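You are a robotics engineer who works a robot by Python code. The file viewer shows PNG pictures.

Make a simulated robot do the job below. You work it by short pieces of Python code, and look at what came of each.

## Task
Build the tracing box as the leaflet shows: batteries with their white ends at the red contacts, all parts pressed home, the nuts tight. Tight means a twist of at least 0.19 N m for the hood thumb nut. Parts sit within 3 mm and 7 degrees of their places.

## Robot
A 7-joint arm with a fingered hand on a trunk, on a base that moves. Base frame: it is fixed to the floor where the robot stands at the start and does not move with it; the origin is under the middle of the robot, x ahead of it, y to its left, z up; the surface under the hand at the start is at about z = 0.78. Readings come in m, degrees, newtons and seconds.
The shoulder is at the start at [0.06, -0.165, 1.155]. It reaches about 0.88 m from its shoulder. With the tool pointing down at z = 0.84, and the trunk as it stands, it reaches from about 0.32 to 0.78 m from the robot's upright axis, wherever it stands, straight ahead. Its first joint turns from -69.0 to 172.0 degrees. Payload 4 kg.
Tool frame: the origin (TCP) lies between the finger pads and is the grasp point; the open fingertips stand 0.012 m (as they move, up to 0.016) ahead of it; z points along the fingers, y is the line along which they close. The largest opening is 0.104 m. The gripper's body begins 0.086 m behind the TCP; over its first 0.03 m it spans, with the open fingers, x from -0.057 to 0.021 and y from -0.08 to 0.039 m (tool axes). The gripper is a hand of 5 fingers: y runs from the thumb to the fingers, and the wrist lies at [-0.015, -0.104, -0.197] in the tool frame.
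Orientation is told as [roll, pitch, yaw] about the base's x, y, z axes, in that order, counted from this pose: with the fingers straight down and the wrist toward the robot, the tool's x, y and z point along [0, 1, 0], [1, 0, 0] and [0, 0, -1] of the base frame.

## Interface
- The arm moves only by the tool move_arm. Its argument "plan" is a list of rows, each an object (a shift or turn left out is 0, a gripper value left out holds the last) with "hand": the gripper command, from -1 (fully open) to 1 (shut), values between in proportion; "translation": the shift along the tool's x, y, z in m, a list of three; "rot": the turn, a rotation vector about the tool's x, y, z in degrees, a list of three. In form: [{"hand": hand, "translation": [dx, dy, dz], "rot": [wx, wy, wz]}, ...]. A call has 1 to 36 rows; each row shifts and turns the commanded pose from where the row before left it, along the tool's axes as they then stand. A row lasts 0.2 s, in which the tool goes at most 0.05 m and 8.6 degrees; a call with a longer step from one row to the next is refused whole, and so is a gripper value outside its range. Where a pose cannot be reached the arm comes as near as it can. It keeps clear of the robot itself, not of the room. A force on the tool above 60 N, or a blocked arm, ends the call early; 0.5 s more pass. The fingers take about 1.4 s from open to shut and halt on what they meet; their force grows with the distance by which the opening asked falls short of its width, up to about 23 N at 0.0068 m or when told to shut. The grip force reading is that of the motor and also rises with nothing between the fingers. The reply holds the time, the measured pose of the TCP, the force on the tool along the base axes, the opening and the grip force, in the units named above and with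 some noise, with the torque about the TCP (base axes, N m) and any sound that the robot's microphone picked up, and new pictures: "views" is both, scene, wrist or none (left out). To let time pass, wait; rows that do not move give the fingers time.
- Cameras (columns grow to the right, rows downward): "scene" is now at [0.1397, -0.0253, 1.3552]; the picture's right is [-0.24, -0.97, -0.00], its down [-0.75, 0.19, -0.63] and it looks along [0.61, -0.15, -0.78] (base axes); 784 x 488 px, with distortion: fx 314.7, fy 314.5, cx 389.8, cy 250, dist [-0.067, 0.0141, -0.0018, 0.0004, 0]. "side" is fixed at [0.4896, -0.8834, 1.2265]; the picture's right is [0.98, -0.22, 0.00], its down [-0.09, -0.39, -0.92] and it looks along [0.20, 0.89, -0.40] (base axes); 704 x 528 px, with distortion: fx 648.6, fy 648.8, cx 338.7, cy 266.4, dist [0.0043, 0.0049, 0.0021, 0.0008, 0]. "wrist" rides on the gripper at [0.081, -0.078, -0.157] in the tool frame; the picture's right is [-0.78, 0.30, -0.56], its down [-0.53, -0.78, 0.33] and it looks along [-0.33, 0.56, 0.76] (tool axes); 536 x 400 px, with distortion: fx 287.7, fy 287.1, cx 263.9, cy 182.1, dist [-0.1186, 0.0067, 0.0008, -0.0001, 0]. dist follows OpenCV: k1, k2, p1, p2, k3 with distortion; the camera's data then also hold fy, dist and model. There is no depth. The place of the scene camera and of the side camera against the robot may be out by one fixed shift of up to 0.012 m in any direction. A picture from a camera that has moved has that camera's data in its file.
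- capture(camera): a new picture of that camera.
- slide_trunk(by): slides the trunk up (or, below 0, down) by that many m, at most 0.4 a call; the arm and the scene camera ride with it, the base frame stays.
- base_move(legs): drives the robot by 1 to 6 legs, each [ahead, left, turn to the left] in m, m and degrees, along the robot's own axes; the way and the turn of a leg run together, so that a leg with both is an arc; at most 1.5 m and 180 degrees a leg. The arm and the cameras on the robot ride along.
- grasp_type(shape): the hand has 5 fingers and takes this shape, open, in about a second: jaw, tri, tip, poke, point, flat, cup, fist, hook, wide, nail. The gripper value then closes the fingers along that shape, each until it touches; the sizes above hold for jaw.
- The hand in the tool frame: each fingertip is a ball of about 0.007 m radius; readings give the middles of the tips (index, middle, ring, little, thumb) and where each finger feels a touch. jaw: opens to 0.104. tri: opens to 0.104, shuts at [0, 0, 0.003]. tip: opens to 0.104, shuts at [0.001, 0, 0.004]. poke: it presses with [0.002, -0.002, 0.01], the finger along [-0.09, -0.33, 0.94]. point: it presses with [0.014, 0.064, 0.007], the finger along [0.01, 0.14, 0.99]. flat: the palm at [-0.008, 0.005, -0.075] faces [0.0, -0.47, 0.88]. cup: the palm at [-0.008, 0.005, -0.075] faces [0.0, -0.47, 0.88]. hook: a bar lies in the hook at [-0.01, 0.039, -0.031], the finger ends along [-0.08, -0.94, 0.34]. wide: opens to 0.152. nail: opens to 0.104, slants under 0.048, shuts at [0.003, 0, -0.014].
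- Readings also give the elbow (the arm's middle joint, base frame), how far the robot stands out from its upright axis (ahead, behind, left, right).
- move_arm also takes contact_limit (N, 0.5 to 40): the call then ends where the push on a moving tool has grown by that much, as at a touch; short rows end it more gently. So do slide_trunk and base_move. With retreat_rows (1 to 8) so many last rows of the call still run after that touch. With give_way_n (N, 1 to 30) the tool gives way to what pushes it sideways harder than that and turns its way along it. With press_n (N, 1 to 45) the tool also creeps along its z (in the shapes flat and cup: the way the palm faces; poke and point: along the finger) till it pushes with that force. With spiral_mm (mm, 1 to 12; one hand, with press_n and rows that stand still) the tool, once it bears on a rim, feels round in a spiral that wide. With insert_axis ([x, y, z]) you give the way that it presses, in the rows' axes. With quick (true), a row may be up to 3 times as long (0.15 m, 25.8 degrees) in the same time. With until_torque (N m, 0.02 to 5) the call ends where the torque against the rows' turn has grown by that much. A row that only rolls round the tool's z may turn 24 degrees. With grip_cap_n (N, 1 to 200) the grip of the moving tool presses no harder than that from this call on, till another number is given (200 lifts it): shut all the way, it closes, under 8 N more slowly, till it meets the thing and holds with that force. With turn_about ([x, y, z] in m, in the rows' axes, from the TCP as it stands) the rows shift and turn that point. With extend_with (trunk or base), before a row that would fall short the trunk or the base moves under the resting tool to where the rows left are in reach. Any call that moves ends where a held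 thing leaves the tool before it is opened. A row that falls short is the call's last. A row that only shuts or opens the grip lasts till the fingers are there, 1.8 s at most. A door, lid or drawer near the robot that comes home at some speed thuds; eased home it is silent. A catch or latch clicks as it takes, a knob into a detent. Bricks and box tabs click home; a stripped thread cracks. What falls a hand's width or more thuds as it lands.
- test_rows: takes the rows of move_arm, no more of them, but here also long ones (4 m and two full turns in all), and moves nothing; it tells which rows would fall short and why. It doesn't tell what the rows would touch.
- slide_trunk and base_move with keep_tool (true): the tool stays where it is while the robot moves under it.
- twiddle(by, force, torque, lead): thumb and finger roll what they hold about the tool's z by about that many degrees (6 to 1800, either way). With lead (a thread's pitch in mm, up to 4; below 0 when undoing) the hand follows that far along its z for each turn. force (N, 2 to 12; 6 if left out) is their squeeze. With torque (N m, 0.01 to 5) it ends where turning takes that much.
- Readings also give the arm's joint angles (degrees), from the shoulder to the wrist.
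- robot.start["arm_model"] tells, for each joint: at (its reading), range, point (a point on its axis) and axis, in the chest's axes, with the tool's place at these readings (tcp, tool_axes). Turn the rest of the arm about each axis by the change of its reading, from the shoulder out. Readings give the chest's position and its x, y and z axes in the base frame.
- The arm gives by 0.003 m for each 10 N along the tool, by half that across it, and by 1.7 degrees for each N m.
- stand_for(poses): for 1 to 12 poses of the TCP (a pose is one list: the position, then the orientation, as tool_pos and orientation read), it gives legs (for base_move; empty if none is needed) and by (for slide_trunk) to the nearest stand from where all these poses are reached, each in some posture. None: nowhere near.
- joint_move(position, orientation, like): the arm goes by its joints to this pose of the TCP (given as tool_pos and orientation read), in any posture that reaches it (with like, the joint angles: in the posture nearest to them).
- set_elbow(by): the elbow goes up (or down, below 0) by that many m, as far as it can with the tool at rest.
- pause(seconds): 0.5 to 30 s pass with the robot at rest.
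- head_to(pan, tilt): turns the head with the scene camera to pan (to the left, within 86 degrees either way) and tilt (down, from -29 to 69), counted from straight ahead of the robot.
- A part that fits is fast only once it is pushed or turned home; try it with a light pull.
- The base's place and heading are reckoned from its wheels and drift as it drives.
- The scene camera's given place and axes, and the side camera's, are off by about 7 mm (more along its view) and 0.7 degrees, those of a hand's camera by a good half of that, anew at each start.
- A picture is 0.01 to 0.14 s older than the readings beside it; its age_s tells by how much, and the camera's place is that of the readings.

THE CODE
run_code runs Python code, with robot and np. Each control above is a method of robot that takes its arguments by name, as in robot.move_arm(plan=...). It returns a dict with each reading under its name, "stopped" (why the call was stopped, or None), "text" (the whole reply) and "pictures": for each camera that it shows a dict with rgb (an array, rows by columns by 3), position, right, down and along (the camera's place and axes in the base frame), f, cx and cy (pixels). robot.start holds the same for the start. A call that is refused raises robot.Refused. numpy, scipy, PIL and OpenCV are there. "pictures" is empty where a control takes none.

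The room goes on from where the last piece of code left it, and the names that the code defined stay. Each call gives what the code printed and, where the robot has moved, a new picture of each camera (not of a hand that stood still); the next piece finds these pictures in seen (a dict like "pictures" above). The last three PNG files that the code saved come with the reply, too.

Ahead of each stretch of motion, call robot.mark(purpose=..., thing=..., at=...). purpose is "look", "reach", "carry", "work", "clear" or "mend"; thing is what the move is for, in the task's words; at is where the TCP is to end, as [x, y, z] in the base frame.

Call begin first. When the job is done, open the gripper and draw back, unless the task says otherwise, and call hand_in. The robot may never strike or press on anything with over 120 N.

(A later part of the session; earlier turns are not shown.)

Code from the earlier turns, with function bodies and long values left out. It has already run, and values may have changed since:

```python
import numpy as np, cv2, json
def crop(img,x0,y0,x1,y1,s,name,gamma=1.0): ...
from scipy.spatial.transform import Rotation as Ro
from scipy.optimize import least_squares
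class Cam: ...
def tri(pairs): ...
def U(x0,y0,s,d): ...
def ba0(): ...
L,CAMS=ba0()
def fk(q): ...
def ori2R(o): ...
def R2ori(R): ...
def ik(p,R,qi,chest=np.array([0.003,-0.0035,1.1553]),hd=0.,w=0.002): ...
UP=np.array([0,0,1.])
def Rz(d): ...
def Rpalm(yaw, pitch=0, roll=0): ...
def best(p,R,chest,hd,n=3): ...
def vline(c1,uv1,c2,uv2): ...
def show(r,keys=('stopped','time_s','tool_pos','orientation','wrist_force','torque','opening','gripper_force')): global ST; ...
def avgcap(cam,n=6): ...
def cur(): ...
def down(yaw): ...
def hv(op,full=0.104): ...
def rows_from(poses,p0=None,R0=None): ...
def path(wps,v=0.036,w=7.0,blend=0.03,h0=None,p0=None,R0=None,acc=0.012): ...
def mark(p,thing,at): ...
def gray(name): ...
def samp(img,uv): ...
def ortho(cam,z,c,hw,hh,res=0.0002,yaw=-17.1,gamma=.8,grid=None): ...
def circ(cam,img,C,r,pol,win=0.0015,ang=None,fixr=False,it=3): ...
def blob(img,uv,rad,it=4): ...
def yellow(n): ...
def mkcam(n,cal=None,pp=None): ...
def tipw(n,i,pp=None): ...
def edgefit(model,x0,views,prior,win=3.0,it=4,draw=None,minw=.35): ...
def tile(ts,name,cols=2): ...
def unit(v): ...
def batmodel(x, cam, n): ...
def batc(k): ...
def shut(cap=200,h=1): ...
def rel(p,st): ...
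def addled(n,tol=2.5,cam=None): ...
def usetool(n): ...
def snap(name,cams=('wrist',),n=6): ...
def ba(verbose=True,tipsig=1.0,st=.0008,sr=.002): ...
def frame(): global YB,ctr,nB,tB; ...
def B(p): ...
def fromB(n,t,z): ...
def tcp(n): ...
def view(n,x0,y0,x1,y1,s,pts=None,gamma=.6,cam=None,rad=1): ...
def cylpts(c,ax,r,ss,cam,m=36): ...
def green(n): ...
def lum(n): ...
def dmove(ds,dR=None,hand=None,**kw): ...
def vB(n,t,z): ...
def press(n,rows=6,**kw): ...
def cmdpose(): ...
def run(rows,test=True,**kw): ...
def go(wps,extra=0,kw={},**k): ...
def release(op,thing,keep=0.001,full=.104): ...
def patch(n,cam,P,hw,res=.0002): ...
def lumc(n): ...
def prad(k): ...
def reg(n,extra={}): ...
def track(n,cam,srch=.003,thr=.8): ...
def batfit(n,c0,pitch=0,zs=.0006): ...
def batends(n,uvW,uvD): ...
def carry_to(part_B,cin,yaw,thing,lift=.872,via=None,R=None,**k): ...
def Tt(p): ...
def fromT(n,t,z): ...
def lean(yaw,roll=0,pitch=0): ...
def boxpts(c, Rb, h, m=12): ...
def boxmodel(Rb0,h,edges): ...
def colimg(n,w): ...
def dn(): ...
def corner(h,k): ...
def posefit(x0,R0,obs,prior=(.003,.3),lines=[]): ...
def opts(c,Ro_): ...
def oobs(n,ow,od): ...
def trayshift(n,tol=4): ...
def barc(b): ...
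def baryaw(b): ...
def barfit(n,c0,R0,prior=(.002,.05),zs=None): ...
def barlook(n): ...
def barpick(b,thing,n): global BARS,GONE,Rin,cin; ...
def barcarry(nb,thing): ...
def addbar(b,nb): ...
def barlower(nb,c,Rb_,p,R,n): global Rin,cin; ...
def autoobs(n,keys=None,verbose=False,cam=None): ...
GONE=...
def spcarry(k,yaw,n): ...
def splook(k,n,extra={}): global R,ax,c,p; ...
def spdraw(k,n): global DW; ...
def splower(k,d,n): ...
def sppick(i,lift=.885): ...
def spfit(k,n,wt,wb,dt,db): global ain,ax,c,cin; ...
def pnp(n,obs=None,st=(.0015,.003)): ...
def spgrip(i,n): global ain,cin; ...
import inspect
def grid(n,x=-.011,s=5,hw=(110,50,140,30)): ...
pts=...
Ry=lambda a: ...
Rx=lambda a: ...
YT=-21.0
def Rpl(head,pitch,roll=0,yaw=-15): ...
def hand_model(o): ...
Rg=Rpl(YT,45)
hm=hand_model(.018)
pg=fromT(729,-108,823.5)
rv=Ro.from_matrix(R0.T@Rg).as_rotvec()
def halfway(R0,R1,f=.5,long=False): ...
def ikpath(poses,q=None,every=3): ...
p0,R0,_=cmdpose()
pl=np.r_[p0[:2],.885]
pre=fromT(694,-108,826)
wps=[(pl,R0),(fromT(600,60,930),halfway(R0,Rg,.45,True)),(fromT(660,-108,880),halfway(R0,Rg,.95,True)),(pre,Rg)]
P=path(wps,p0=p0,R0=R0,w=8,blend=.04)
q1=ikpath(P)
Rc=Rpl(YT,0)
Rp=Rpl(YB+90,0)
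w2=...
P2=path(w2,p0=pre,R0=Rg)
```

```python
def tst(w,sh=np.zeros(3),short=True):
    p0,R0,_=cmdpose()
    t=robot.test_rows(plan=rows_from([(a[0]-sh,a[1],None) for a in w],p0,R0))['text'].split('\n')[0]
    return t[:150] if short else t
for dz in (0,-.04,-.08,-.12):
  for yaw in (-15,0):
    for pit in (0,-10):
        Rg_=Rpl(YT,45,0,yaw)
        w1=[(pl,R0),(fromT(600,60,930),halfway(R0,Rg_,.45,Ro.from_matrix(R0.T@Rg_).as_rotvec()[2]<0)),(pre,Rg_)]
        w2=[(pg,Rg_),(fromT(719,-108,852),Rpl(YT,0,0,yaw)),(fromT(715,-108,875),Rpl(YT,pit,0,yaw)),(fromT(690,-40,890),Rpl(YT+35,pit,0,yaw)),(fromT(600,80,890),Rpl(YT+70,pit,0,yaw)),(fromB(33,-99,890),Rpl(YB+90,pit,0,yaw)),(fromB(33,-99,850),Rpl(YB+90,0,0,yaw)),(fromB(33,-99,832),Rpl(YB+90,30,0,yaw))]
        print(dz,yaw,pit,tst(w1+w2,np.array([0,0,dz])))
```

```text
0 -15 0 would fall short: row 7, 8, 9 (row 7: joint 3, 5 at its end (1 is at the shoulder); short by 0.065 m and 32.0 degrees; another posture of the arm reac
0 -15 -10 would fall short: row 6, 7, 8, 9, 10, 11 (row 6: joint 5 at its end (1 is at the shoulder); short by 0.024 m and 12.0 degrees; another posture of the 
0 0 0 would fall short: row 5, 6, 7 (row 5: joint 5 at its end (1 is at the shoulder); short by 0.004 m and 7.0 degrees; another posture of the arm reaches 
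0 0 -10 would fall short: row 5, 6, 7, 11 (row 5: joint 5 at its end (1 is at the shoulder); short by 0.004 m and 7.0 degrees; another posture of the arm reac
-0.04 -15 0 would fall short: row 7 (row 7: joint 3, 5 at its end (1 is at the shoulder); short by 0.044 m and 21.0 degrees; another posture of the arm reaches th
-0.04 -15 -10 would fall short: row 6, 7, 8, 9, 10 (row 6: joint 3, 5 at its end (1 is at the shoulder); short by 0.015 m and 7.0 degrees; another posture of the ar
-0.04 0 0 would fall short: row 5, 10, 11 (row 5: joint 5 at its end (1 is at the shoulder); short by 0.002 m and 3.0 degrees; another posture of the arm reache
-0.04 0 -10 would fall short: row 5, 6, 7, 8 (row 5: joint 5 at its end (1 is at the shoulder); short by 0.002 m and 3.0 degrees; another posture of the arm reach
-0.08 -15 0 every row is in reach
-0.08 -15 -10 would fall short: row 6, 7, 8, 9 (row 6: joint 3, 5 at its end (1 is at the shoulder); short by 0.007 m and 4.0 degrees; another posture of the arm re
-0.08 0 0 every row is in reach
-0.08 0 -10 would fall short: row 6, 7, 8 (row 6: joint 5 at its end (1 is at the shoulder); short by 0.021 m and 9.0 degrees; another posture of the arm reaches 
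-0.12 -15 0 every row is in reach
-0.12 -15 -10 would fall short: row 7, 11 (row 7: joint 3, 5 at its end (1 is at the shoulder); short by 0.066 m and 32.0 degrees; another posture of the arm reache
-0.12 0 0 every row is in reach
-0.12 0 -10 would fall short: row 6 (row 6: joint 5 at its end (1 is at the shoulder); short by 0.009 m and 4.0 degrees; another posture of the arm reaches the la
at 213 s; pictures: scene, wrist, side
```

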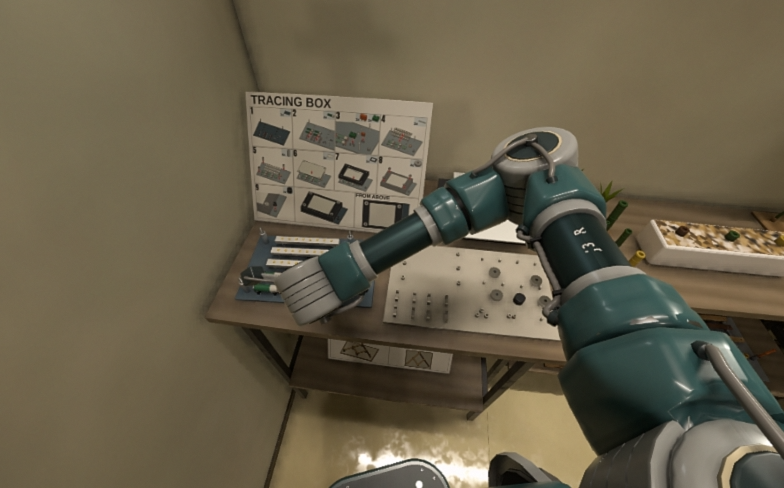

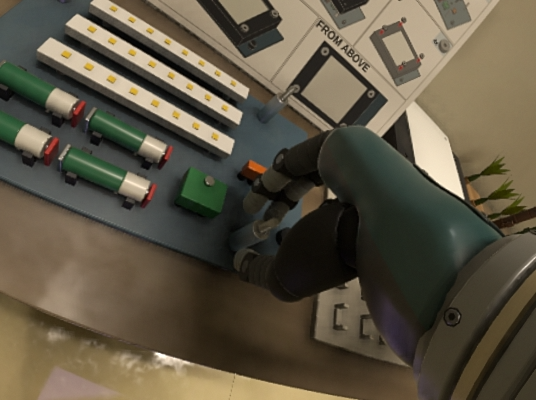

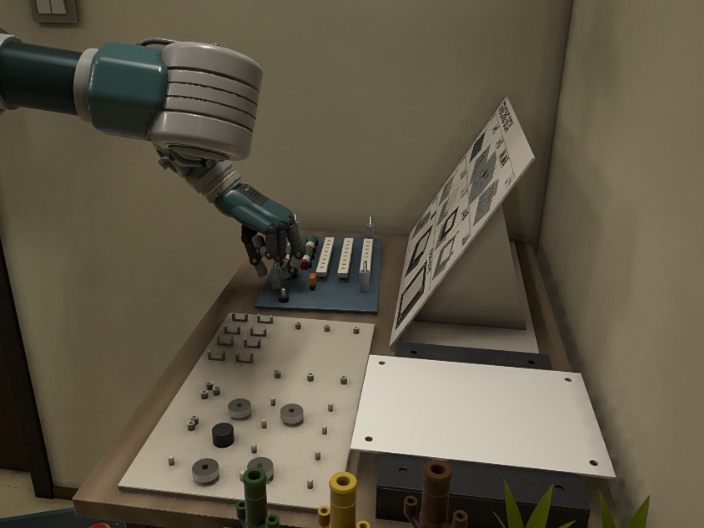

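```python
def swiv(q):
    a,b,pts,axs=fk(q); S=pts[1]; E=pts[3]; W=pts[5]; u=unit(W-S); e=E-S; e=e-u*(e@u); dnv=-UP-u*(-UP@u); dnv=unit(dnv); rt=np.cross(dnv,u)
    return np.degrees(np.arctan2(e@rt,e@dnv)),E   # 0 = elbow down, 90 = out to the right
def iks(p,R,phi,qi,ch):
    pc=p-ch
    def f(q):
        a,b,_,_=fk(q); return np.r_[(a-pc)*10,Ro.from_matrix(b@R.T).as_rotvec()*2,np.radians(swiv(q)[0]-phi)]
    o=least_squares(f,qi); q=(o.x+180)%360-180; return q,np.abs(o.fun).max()
ch0=np.array(ST['chest position']); qn=np.array(ST['joint angles']); print(swiv(qn),swiv(q1))
keys={'pick':(pg,Rpl(YT,45)),'lift0':(fromT(719,-108,852),Rpl(YT,0)),'lift-10':(fromT(715,-108,880),Rpl(YT,-10)),'mid':(fromT(650,0,890),Rpl(YT+45,-10)),'pl-10':(fromB(33,-99,880),Rpl(YB+90,-10)),'pl0':(fromB(33,-99,850),Rpl(YB+90,0)),'pl30':(fromB(33,-99,832),Rpl(YB+90,30))}
for dz in (0,-.1):
  print('dz',dz)
  for k,(p,R) in keys.items():
    q=q1.copy(); out=[]
    for phi in (120,100,80,60,40,20,0):
        q,e=iks(p,R,phi,q,ch0+[0,0,dz]); E=swiv(q)[1]+ch0+[0,0,dz]
        out.append(f"{phi}:{q.round(0).astype(int).tolist()} Ez{E[2]:.2f}"+('!' if e>1e-3 else ''))
    print(k,'\n   '+'\n   '.join(out))
```

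```text
(np.float64(99.38588884365251), array([ 0.3792, -0.2649, -0.041 ])) (np.float64(96.70608943776021), array([ 0.2042, -0.4665, -0.0395]))
dz 0
pick 
   120:[105, 56, -135, 93, -96, 63, 69] Ez1.20
   100:[81, 63, -100, 93, -108, 78, 66] Ez1.13
   80:[51, 60, -60, 93, -121, 92, 59] Ez1.05
   60:[34, 50, -31, 93, -136, 103, 50] Ez0.98
   40:[27, 37, -12, 93, -153, 112, 37] Ez0.92
   20:[26, 23, 3, 93, -173, 116, 22] Ez0.89
   0:[28, 9, 17, 93, 166, 116, 5] Ez0.87
lift0 
   120:[96, 64, -138, 116, -166, 70, 124] Ez1.16
   100:[57, 71, -90, 116, -171, 74, 106] Ez1.09
   80:[18, 64, -42, 116, -176, 76, 89] Ez1.01
   60:[3, 49, -18, 116, 179, 76, 71] Ez0.93
   40:[-1, 33, -4, 116, 173, 75, 53] Ez0.87
   20:[-1, 17, 7, 116, 168, 72, 35] Ez0.83
   0:[3, 1, 18, 116, 165, 68, 17] Ez0.82
lift-10 
   120:[95, 64, -138, 119, -177, 77, 130] Ez1.16
   100:[54, 71, -89, 119, 177, 77, 112] Ez1.08
   80:[13, 64, -40, 119, 172, 76, 94] Ez1.00
   60:[-1, 49, -17, 119, 167, 72, 76] Ez0.93
   40:[-5, 33, -3, 119, 164, 68, 58] Ez0.87
   20:[-4, 16, 7, 119, 162, 63, 39] Ez0.83
   0:[-1, 0, 18, 119, 163, 58, 20] Ez0.82
mid 
   120:[104, 78, -150, 128, 150, 41, 119] Ez1.16
   100:[-2, 80, -35, 128, 165, 34, 91] Ez1.09
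   80:[-22, 63, -7, 128, -175, 32, 57] Ez1.01
   60:[-23, 46, 4, 128, -156, 37, 26] Ez0.93
   40:[-20, 29, 12, 128, -146, 46, 1] Ez0.87
   20:[-15, 12, 20, 128, -142, 57, -18] Ez0.83
   0:[-7, -4, 29, 128, -142, 69, -34] Ez0.82
pl-10 
   120:[92, 48, -132, 103, -106, -12, 9] Ez1.16
   100:[71, 54, -102, 103, -53, 6, -55] Ez1.08
   80:[45, 53, -68, 103, -87, 22, -32] Ez1.01
   60:[26, 44, -41, 103, -98, 38, -34] Ez0.94
   40:[17, 31, -22, 103, -106, 54, -38] Ez0.88
   20:[13, 16, -7, 103, -115, 69, -45] Ez0.84
   0:[12, 1, 6, 103, -125, 82, -53] Ez0.83
pl0 
   120:[93, 45, -132, 103, -69, -2, -28] Ez1.16
   100:[72, 52, -103, 103, -99, 14, -10] Ez1.09
   80:[48, 51, -70, 103, -103, 30, -18] Ez1.01
   60:[29, 43, -44, 103, -109, 45, -26] Ez0.94
   40:[19, 30, -24, 103, -116, 60, -33] Ez0.88
   20:[14, 16, -9, 103, -125, 74, -42] Ez0.84
   0:[13, 1, 4, 103, -135, 86, -53] Ez0.83
pl30 
   120:[100, 35, -130, 103, -104, 33, 15] Ez1.20
   100:[83, 42, -106, 103, -111, 48, 7] Ez1.12
   80:[63, 43, -79, 103, -118, 63, -1] Ez1.04
   60:[44, 37, -54, 103, -127, 76, -10] Ez0.97
   40:[32, 26, -34, 103, -137, 88, -21] Ez0.90
   20:[25, 12, -19, 103, -150, 98, -34] Ez0.86
   0:[22, -2, -6, 103, -165, 104, -49] Ez0.85
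dz -0.1
pick 
   120:[125, 56, -144, 97, -86, 70, 65] Ez1.16
   100:[101, 65, -109, 97, -99, 85, 64] Ez1.08
   80:[67, 64, -65, 97, -112, 100, 60] Ez1.00
   60:[46, 54, -33, 97, -127, 114, 52] Ez0.93
   40:[37, 41, -13, 97, -146, 124, 39] Ez0.86
   20:[36, 26, 2, 97, -170, 130, 21] Ez0.82
   0:[38, 12, 15, 97, 164, 129, 1] Ez0.81
lift0 
   120:[126, 64, -154, 125, -153, 70, 118] Ez1.14
   100:[87, 76, -107, 125, -157, 78, 101] Ez1.05
   80:[28, 70, -40, 124, -162, 84, 83] Ez0.95
   60:[11, 55, -14, 124, -170, 88, 66] Ez0.87
   40:[8, 38, -1, 124, -178, 90, 48] Ez0.79
   20:[9, 21, 8, 124, 174, 90, 30] Ez0.75
   0:[13, 4, 18, 124, 166, 86, 12] Ez0.73
lift-10 
   120:[126, 65, -156, 128, -165, 76, 125] Ez1.13
   100:[85, 77, -106, 128, -169, 80, 106] Ez1.04
   80:[22, 71, -36, 128, -174, 83, 88] Ez0.95
   60:[7, 55, -12, 128, -180, 84, 69] Ez0.86
   40:[4, 37, 0, 128, 175, 83, 51] Ez0.79
   20:[5, 20, 9, 128, 169, 81, 32] Ez0.74
   0:[9, 3, 18, 128, 165, 77, 14] Ez0.73
mid 
   120:[-20, 107, -12, 138, 168, 37, 113] Ez1.14
   100:[96, 93, -119, 138, -172, 36, 81] Ez1.05
   80:[154, 109, -169, 138, -155, 42, 52] Ez0.95
   60:[162, 127, -167, 138, -145, 52, 29] Ez0.86
   40:[169, 145, -163, 138, -141, 63, 11] Ez0.79
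   20:[176, 162, -158, 138, -142, 75, -5] Ez0.74
   0:[-176, 178, -151, 138, -145, 87, -20] Ez0.72
pl-10 
   120:[111, 50, -137, 111, -121, -7, 34] Ez1.13
   100:[87, 59, -106, 111, -75, 12, -22] Ez1.04
   80:[57, 58, -68, 111, -91, 29, -16] Ez0.96
   60:[35, 48, -39, 111, -100, 46, -19] Ez0.87
   40:[25, 34, -20, 111, -107, 62, -24] Ez0.81
   20:[21, 18, -6, 111, -116, 78, -31] Ez0.76
   0:[21, 2, 6, 111, -126, 92, -39] Ez0.75
pl0 
   120:[110, 48, -136, 111, -73, 4, -15] Ez1.13
   100:[88, 56, -106, 111, -93, 21, -5] Ez1.05
   80:[59, 56, -70, 111, -100, 38, -9] Ez0.96
   60:[38, 46, -41, 111, -107, 54, -15] Ez0.88
   40:[27, 33, -22, 111, -115, 70, -22] Ez0.81
   20:[23, 17, -8, 111, -124, 85, -30] Ez0.77
   0:[22, 1, 4, 111, -135, 98, -41] Ez0.75
pl30 
   120:[114, 37, -129, 108, -89, 39, 7] Ez1.16
   100:[96, 45, -105, 108, -99, 55, 5] Ez1.08
   80:[74, 45, -77, 108, -108, 71, 1] Ez0.99
   60:[55, 38, -52, 108, -118, 87, -6] Ez0.91
   40:[42, 26, -33, 108, -130, 100, -15] Ez0.84
   20:[35, 12, -18, 108, -145, 112, -28] Ez0.80
   0:[32, -3, -5, 108, -163, 119, -44] Ez0.78
at 213 s; pictures: none, as the robot has not moved
```

```python
for dz in (0,-.05):
  for zc in (940,970):
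   for p1 in (15,8):
    for pit in (-5,-15):
        yaw=-15; Rg_=Rpl(YT,45,0,yaw)
        w1=[(pl,R0),(fromT(600,60,930),halfway(R0,Rg_,.45,Ro.from_matrix(R0.T@Rg_).as_rotvec()[2]<0)),(pre,Rg_)]
        w2=[(pg,Rg_),(fromT(722,-108,850),Rpl(YT,20,0,yaw)),(fromT(722,-108,zc),Rpl(YT,p1,0,yaw)),(fromT(660,-20,zc),Rpl(YT+45,p1,0,yaw)),(fromT(630,130,zc-10),Rpl(YT+80,p1/2,0,yaw)),(fromB(33,-99,900),Rpl(YB+90,pit,0,yaw)),(fromB(33,-99,850),Rpl(YB+90,pit,0,yaw)),(fromB(33,-99,832),Rpl(YB+90,30,0,yaw))]
        print(dz,zc,p1,pit,tst(w1+w2,np.array([0,0,dz]))[:110])
```

```text
0 940 15 -5 every row is in reach
0 940 15 -15 every row is in reach
0 940 8 -5 every row is in reach
0 940 8 -15 every row is in reach
0 970 15 -5 every row is in reach
0 970 15 -15 every row is in reach
0 970 8 -5 every row is in reach
0 970 8 -15 every row is in reach
-0.05 940 15 -5 every row is in reach
-0.05 940 15 -15 every row is in reach
-0.05 940 8 -5 every row is in reach
-0.05 940 8 -15 every row is in reach
-0.05 970 15 -5 every row is in reach
-0.05 970 15 -15 every row is in reach
-0.05 970 8 -5 every row is in reach
-0.05 970 8 -15 every row is in reach
at 213 s; pictures: scene, wrist, side
```

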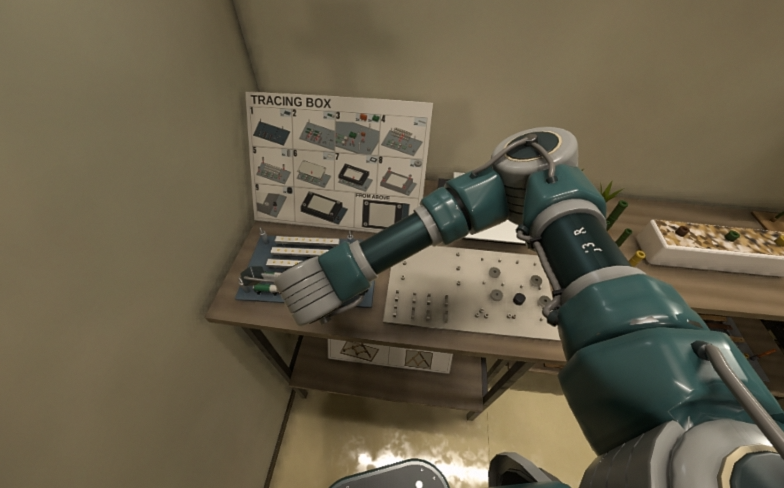

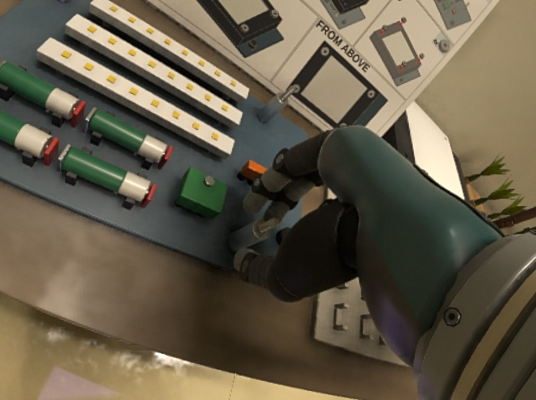

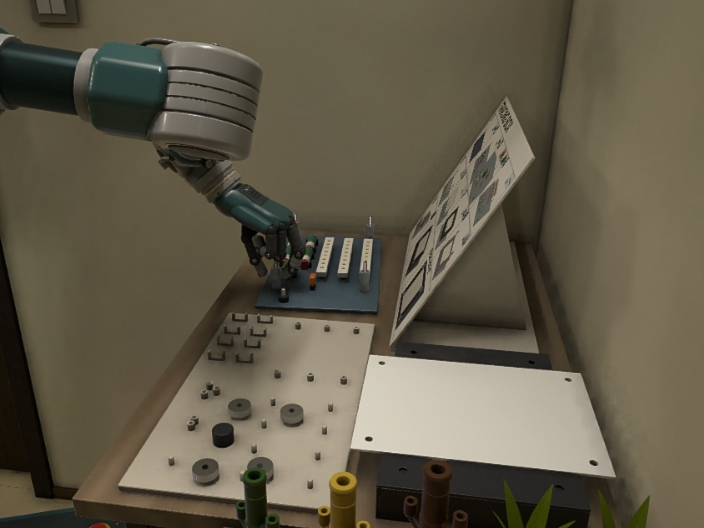

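```python
p0,R0,_=cmdpose(); pl=np.r_[p0[:2],.885]
mark('clear','spacer',pl); go([(pl,R0)])
pre=fromT(700,-108,829)
mark('reach','diffuser',pg)
show(robot.grasp_type(shape='jaw')); print(ST['fingertips'])
p0,R0,_=cmdpose()
h=hv(.018)
go([(fromT(600,60,930),halfway(R0,Rg,.45,True),hv(.06)),(fromT(655,-108,875),halfway(R0,Rg,.97,True),h),(pre,Rg,h)],extra=2,w=8,blend=.04,h0=-1)
print(ST['fingertips'])
snap('65',('wrist','side')); p,R=reg('W65'); print(Tt(p))
for f in ST['fingertips']: print(Tt(p+R@np.array(f)))
u,v=mkcam('D65').proj(p)[0].astype(int)
tile([view('D65',u-90,v-90,u+60,v+60,6,pts=np.array([p+R@np.array(f) for f in ST['fingertips']])),view('W65',170,130,350,330,4)],'a.png')
```

```text
stopped=None | time_s=214.7 | tool_pos=[0.5819, 0.0289, 0.8843] | orientation=[0.3, -4.5, -25.1] | wrist_force=[-0.2, 0.3, 0.7] | torque=[-0.01, 0.04, 0.03] | opening=0.0234 | gripper_force=0.1
    joints allow a turn about the tool's z of : [260.0, -90.0]
    B [ -70.76 -102.63  884.3 ] q [90.2, 22.2, -106.1, 120.1, -132.4, 100.2, -55.0] elbow [0.4931, -0.2407, 1.1529]
stopped=None | time_s=215.6 | tool_pos=[0.5826, 0.0286, 0.8843] | orientation=[0.2, -4.7, -25.0] | wrist_force=[0.5, -1.0, 0.3] | torque=[0.01, 0.0, 0.0] | opening=0.0973 | gripper_force=0.0
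[[0.0064, 0.0545, 0.0045], [-0.0114, 0.0584, 0.0038], [-0.0278, 0.0536, 0.0014], [-0.0426, 0.049, -0.0151], [0.0001, -0.0574, 0.0018]]
stopped=None | time_s=221.8 | tool_pos=[0.6131, -0.3519, 0.8286] | orientation=[14.7, 45.1, 158.5] | wrist_force=[-0.3, 0.3, -0.1] | torque=[-0.02, 0.0, 0.0] | opening=0.0192 | gripper_force=0.0
    mean force : [0.08, 0.08, 0.07]
    joints allow a turn about the tool's z of : [80.0, -130.0]
    B [  71.76 -457.13  828.6 ] q [79.6, 65.2, -100.7, 100.2, -110.8, 77.7, 71.3] elbow [0.3282, -0.4299, 1.1431]
[[0.0055, 0.0154, 0.004], [-0.0108, 0.0167, 0.0036], [-0.0274, 0.017, -0.0001], [-0.0433, 0.0195, -0.0126], [-0.0004, -0.0163, 0.0033]]
W65 used ['dFL', 'dFR'] +led 0 bad ['hFL'] res 0.23 pp [ 0.2  0.4  0.8  0.1 -0.9 -1.1] tcpB [  71.8  -456.66  829.37] [ 14.66  45.14 158.41]
[ 698.5  -108.35  829.37]
[ 689.33 -114.59  816.71]
[691.22 -98.73 813.15]
[691.63 -81.74 812.5 ]
[684.34 -63.12 816.41]
[ 712.32 -108.94  838.6 ]
at 222 s; pictures: scene, wrist, side, a.png
```

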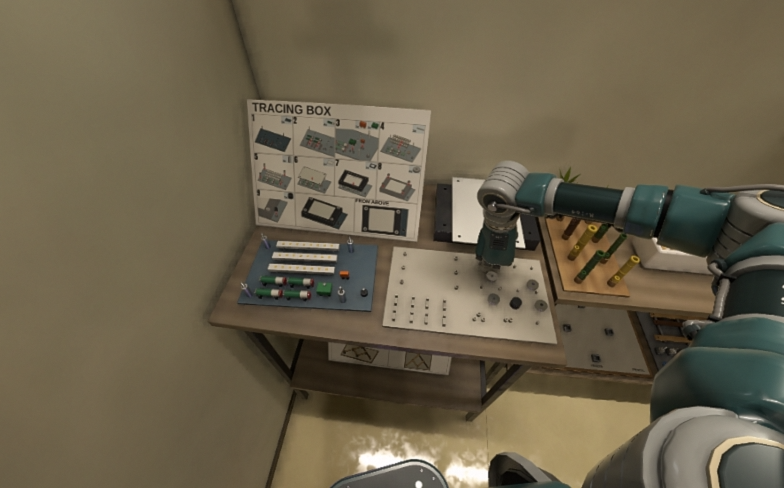

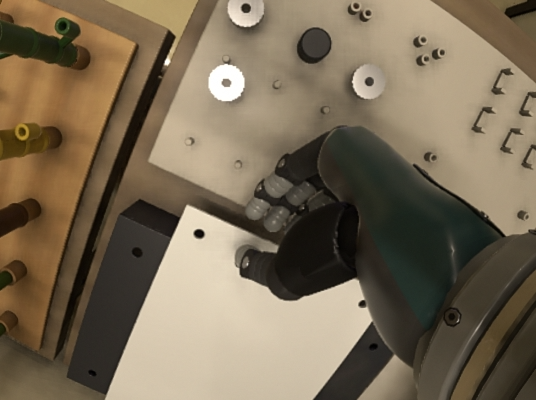

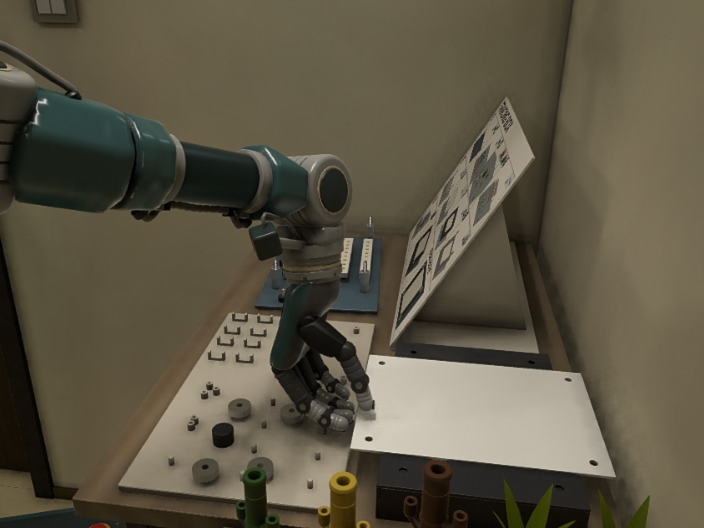

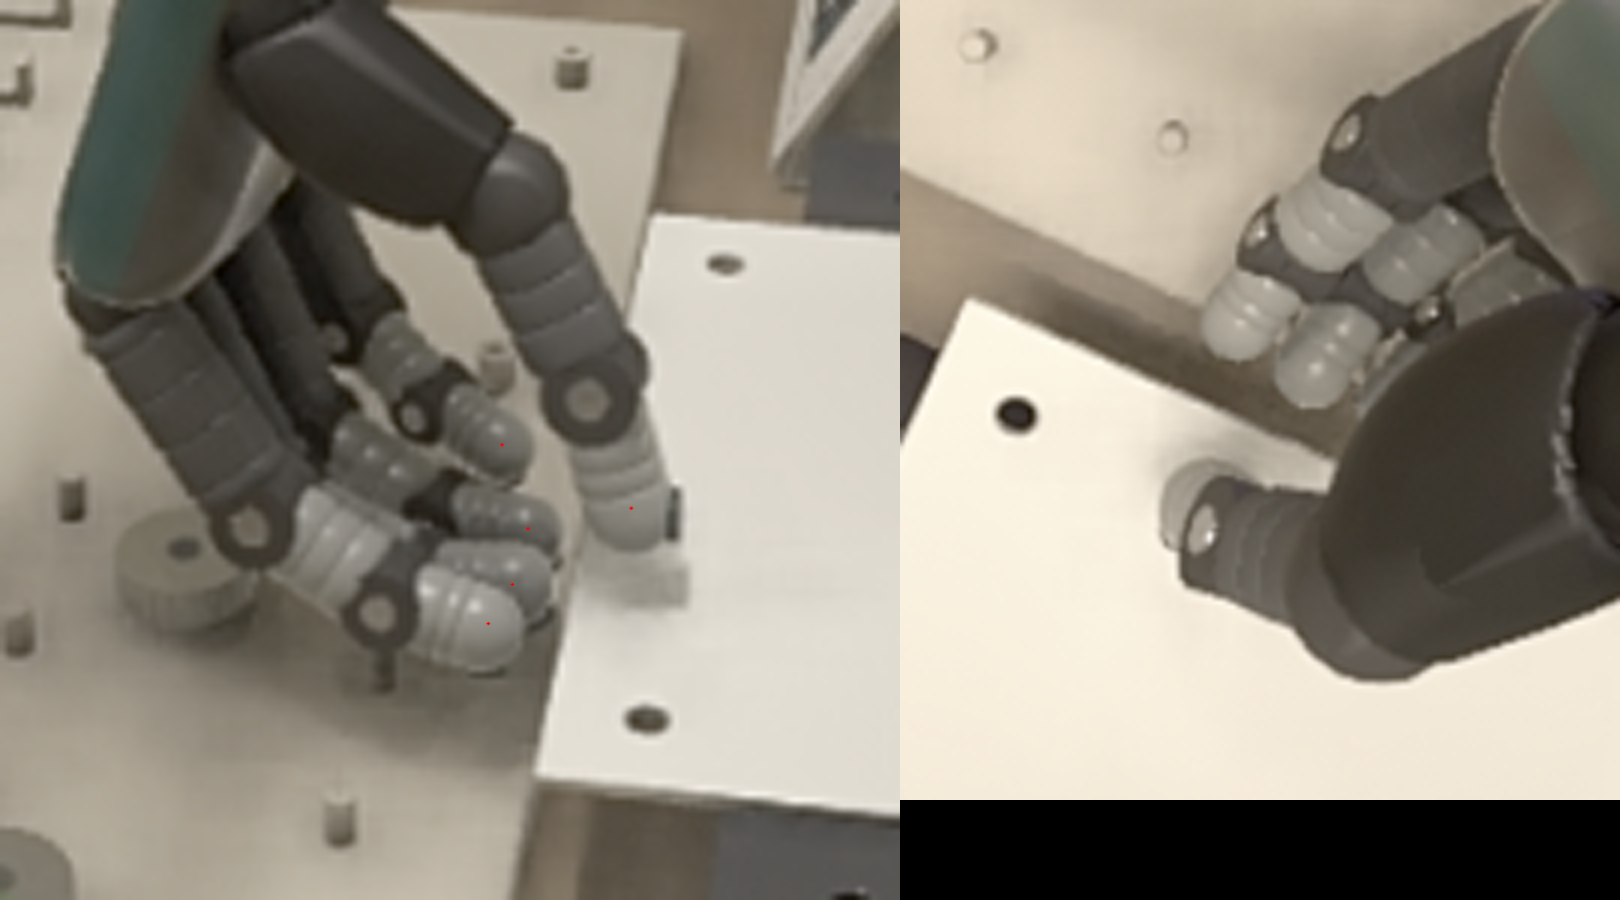

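```python
vT=lambda n,t,z:fromT(n,t,z)
r=dmove([vT(5,0,-4),vT(5,0,-2.5)]+[vT(5,0,0)]*4+[vT(0,0,0)],contact_limit=2)
snap('66',('wrist','side')); p,R=reg('W66'); print(Tt(p))
for f in ST['fingertips']: print(Tt(p+R@np.array(f)))
u,v=mkcam('D66').proj(p)[0].astype(int)
tile([view('D66',u-90,v-90,u+60,v+60,6,pts=np.array([p+R@np.array(f) for f in ST['fingertips']])),view('W66',170,130,350,330,4)],'a.png')
```

```text
stopped=None | time_s=223.6 | tool_pos=[0.6409, -0.3606, 0.8208] | orientation=[14.7, 45.0, 158.5] | wrist_force=[-0.7, -1.0, -0.1] | torque=[-0.02, -0.03, 0.02] | opening=0.0192 | gripper_force=0.1
    joints allow a turn about the tool's z of : [80.0, -140.0]
    B [ 100.89 -457.21  820.8 ] tips [0.0055, 0.0154, 0.004] [-0.0004, -0.0163, 0.0033]
W66 used [] +led 0 bad [] res 0.0 pp [0. 0. 0. 0. 0. 0.] tcpB [ 100.89 -457.21  820.8 ] [ 14.7  45.  158.5]
[ 727.56 -106.97  820.8 ]
[ 718.36 -113.23  808.16]
[720.23 -97.37 804.59]
[720.62 -80.38 803.93]
[713.32 -61.77 807.86]
[ 741.41 -107.54  830.  ]
at 224 s; pictures: scene, wrist, side, a.png
```

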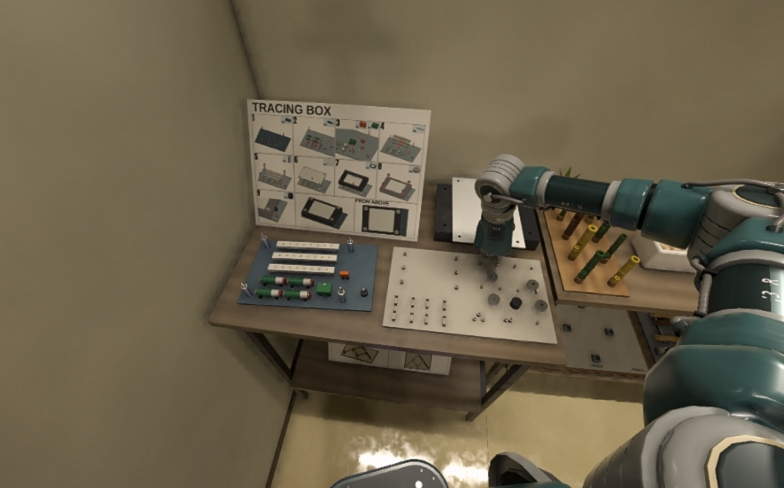

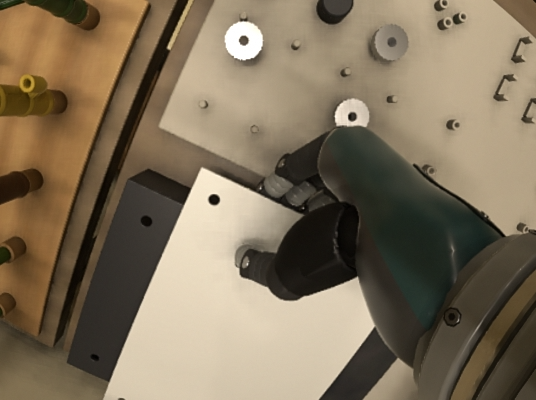

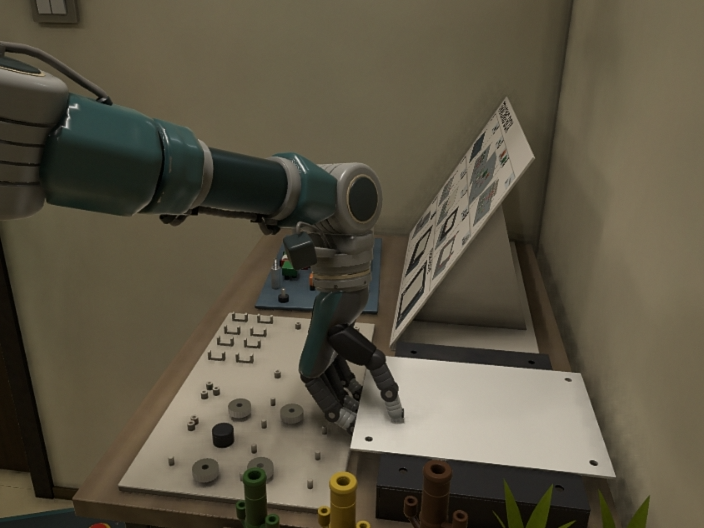

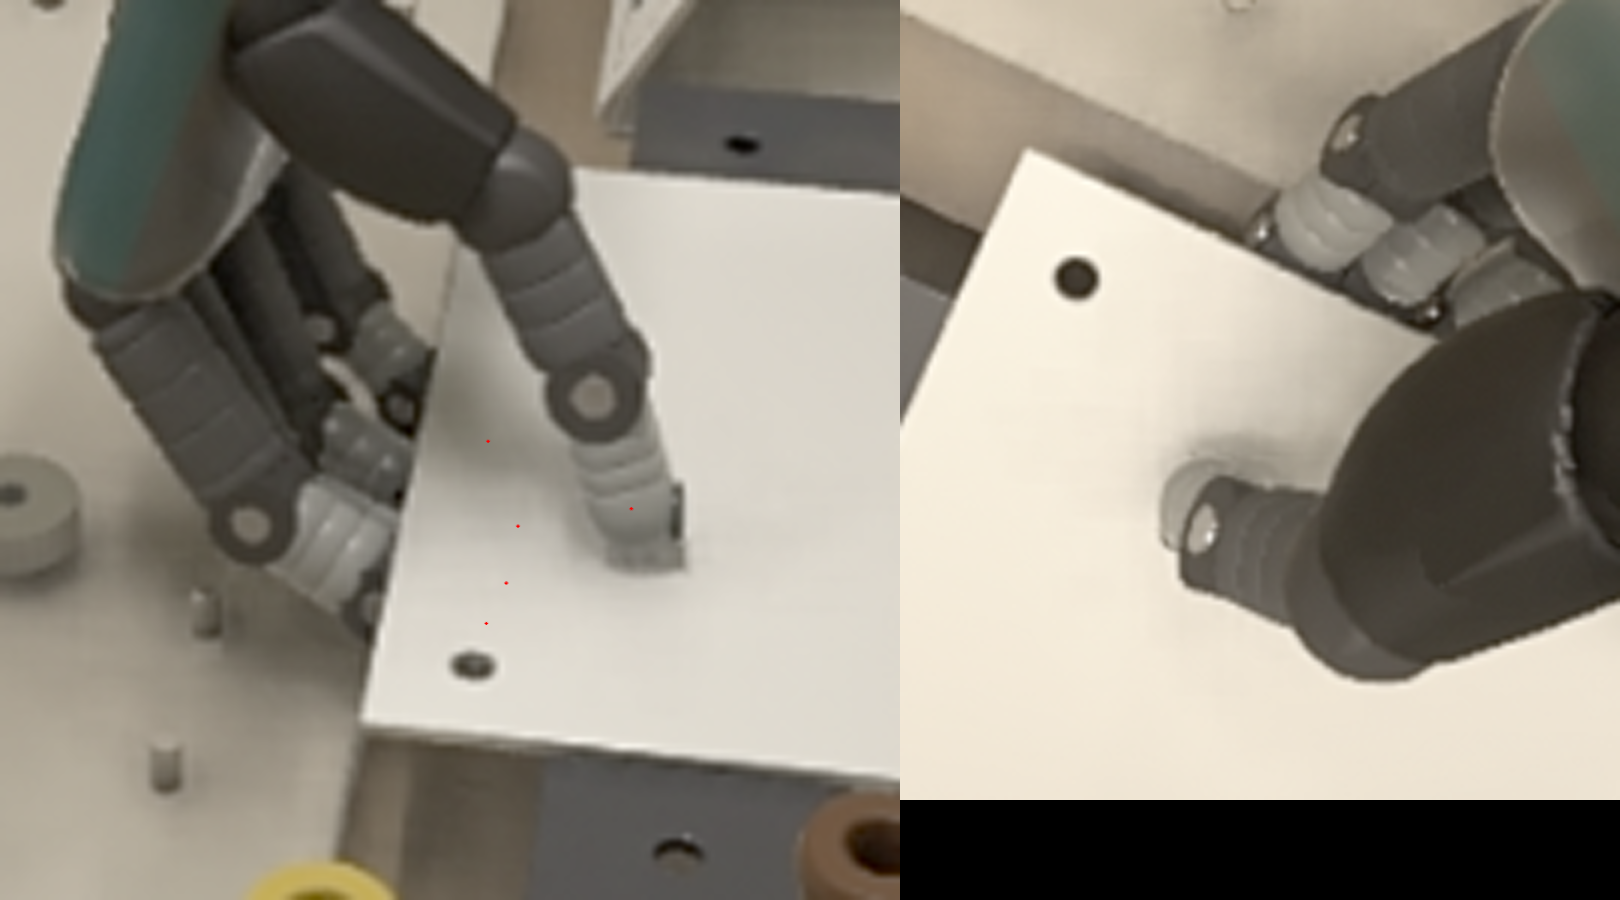

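```python
pc,Rc,_=cmdpose(); ball=lambda o:np.array([-.0108,.007+o/2,.0036])
b0=Tt(pc+Rc@ball(.0192)); print(b0)
poses=[]
for u in (.08,.2,.36,.52,.68,.84,.95,1):
    o=.018+(.006-.018)*u; Rk=Rpl(YT,45-30*u); poses.append((fromT(b0[0]+1.5*u,b0[1],b0[2]+31*u)-Rk@ball(o),Rk,hv(o)))
mark('reach','diffuser',poses[-1][0])
run(rows_from(poses,pc,Rc)+[{'hand':1}],grip_cap_n=200)
print(ST['fingertips'])
GONE|={'dFL','dFR','dBL','dBR','dcFL','dcFR','dcBL','dcBR'}
snap('67',('wrist','side','scene')); p,R=reg('W67'); print(Tt(p))
u,v=mkcam('D67').proj(p)[0].astype(int)
tile([view('D67',u-90,v-90,u+60,v+60,6,pts=np.array([p+R@np.array(f) for f in ST['fingertips']])),view('W67',170,130,350,330,4)],'a.png')
```

```text
[721.05 -99.01 805.61]
stopped=None | time_s=226.2 | tool_pos=[0.6328, -0.3587, 0.8467] | orientation=[14.7, 75.0, 158.7] | wrist_force=[0.2, -0.2, -1.6] | torque=[-0.05, 0.07, 0.0] | opening=0.0049 | gripper_force=22.9
    touch : [[0.0064, 0.0038, 0.0028], [-0.0115, 0.0032, 0.002], [-0.0277, 0.0032, -0.0002], None, [0.0016, 0.0006, 0.0004]]
    joints allow a turn about the tool's z of : [40.0, -100.0]
    B [  92.59 -457.79  846.7 ] q [72.8, 69.3, -102.0, 112.6, -149.2, 70.9, 97.3] elbow [0.301, -0.4418, 1.1292]
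[[0.0057, 0.0085, 0.0033], [-0.0111, 0.0083, 0.0024], [-0.0272, 0.0078, -0.0006], [-0.043, 0.0108, -0.013], [0.0014, -0.004, 0.0008]]
W67 used [] +led 0 bad [] res 0.0 pp [0. 0. 0. 0. 0. 0.] tcpB [  92.59 -457.79  846.7 ] [ 14.7  75.  158.7]
[ 719.32 -108.1   846.7 ]
at 226 s; pictures: scene, wrist, side, a.png
```

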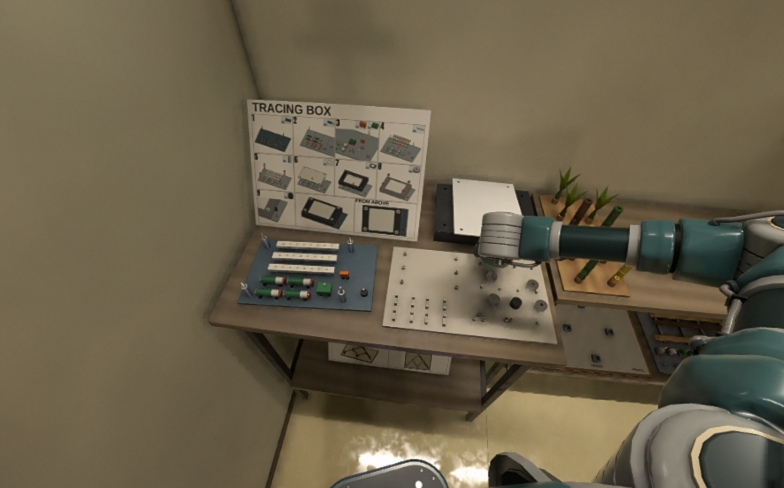

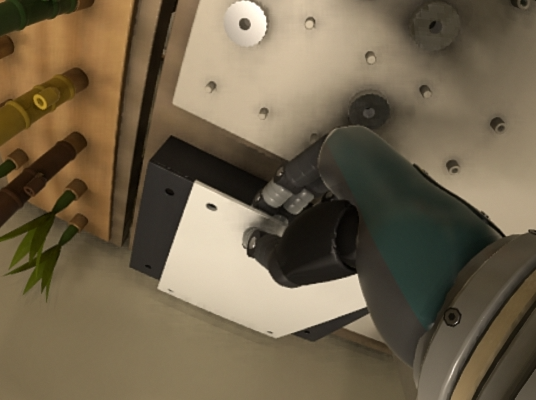

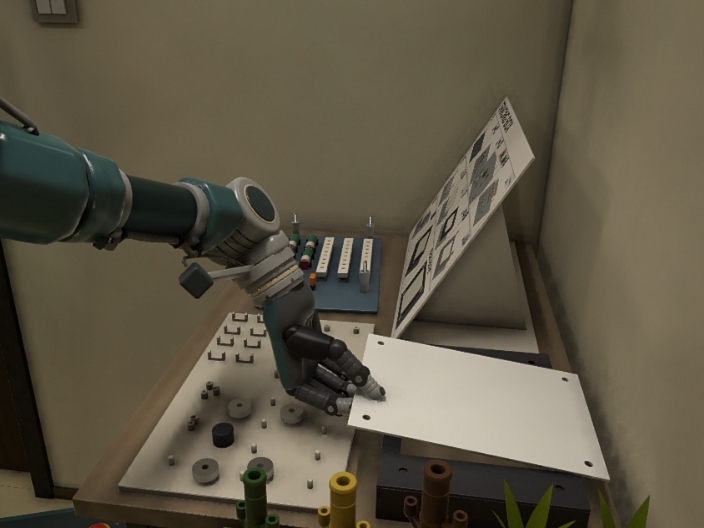

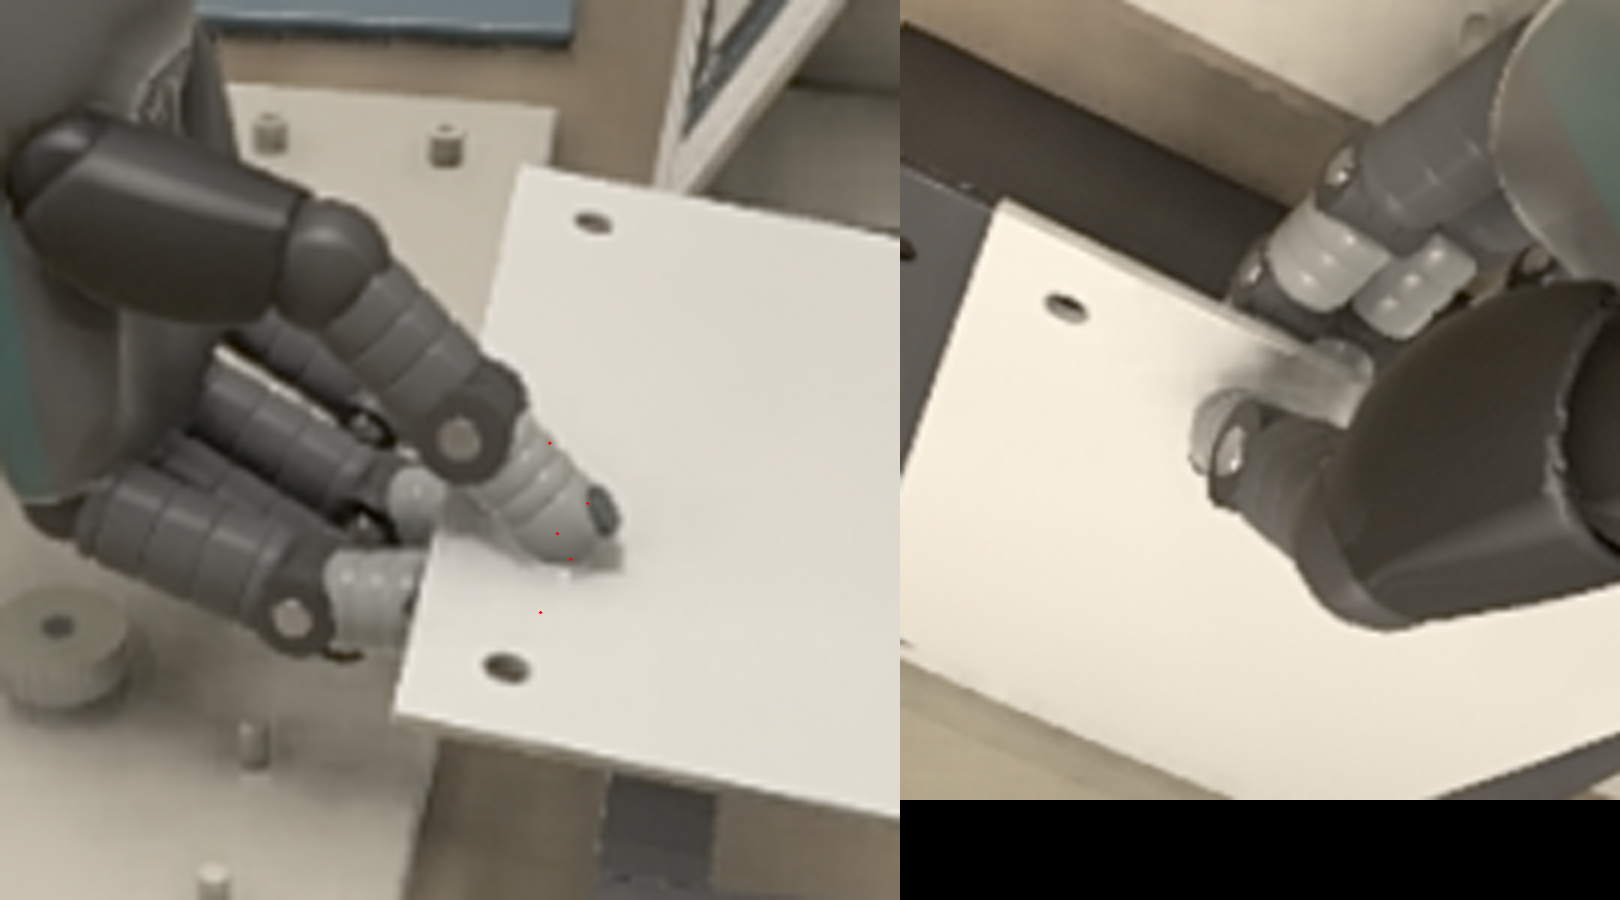

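```python
pc,Rc,_=cmdpose(); mark('carry','diffuser',fromB(33,-99,832))
go([(fromT(718,-108,905),Rpl(YT,9))],extra=3,v=.014,acc=.005)
print(ST['fingertips'])
snap('68',('wrist','side','scene')); p,R=reg('W68'); print(Tt(p))
tile([view('D68',300,250,660,500,3),view('W68',120,130,400,380,3)],'a.png')
```

```text
stopped=None | time_s=228.5 | tool_pos=[0.6315, -0.3582, 0.904] | orientation=[13.5, 80.8, 157.4] | wrist_force=[-0.1, 0.0, -1.6] | torque=[-0.03, 0.15, 0.01] | opening=0.0041 | gripper_force=23.8
    mean force : [-0.64, 0.06, -1.45]
    touch : [[0.0066, 0.0026, 0.004], [-0.011, 0.003, 0.0038], [-0.028, 0.0022, 0.002], None, [0.0011, -0.0019, 0.0003]]
    joints allow a turn about the tool's z of : [30.0, -90.0]
    B [  91.2 -457.7  904. ] q [75.6, 72.7, -99.8, 118.8, -152.0, 75.1, 97.9] elbow [0.2819, -0.4476, 1.1433]
[[0.0069, 0.0058, 0.0029], [-0.011, 0.0086, 0.0018], [-0.0271, 0.0079, -0.0005], [-0.043, 0.0108, -0.013], [0.0008, -0.006, 0.0012]]
W68 used [] +led 0 bad [] res 0.0 pp [0. 0. 0. 0. 0. 0.] tcpB [  91.2 -457.7  904. ] [ 13.5  80.8 157.4]
[ 717.92 -108.1   904.  ]
at 229 s; pictures: scene, wrist, side, a.png
```

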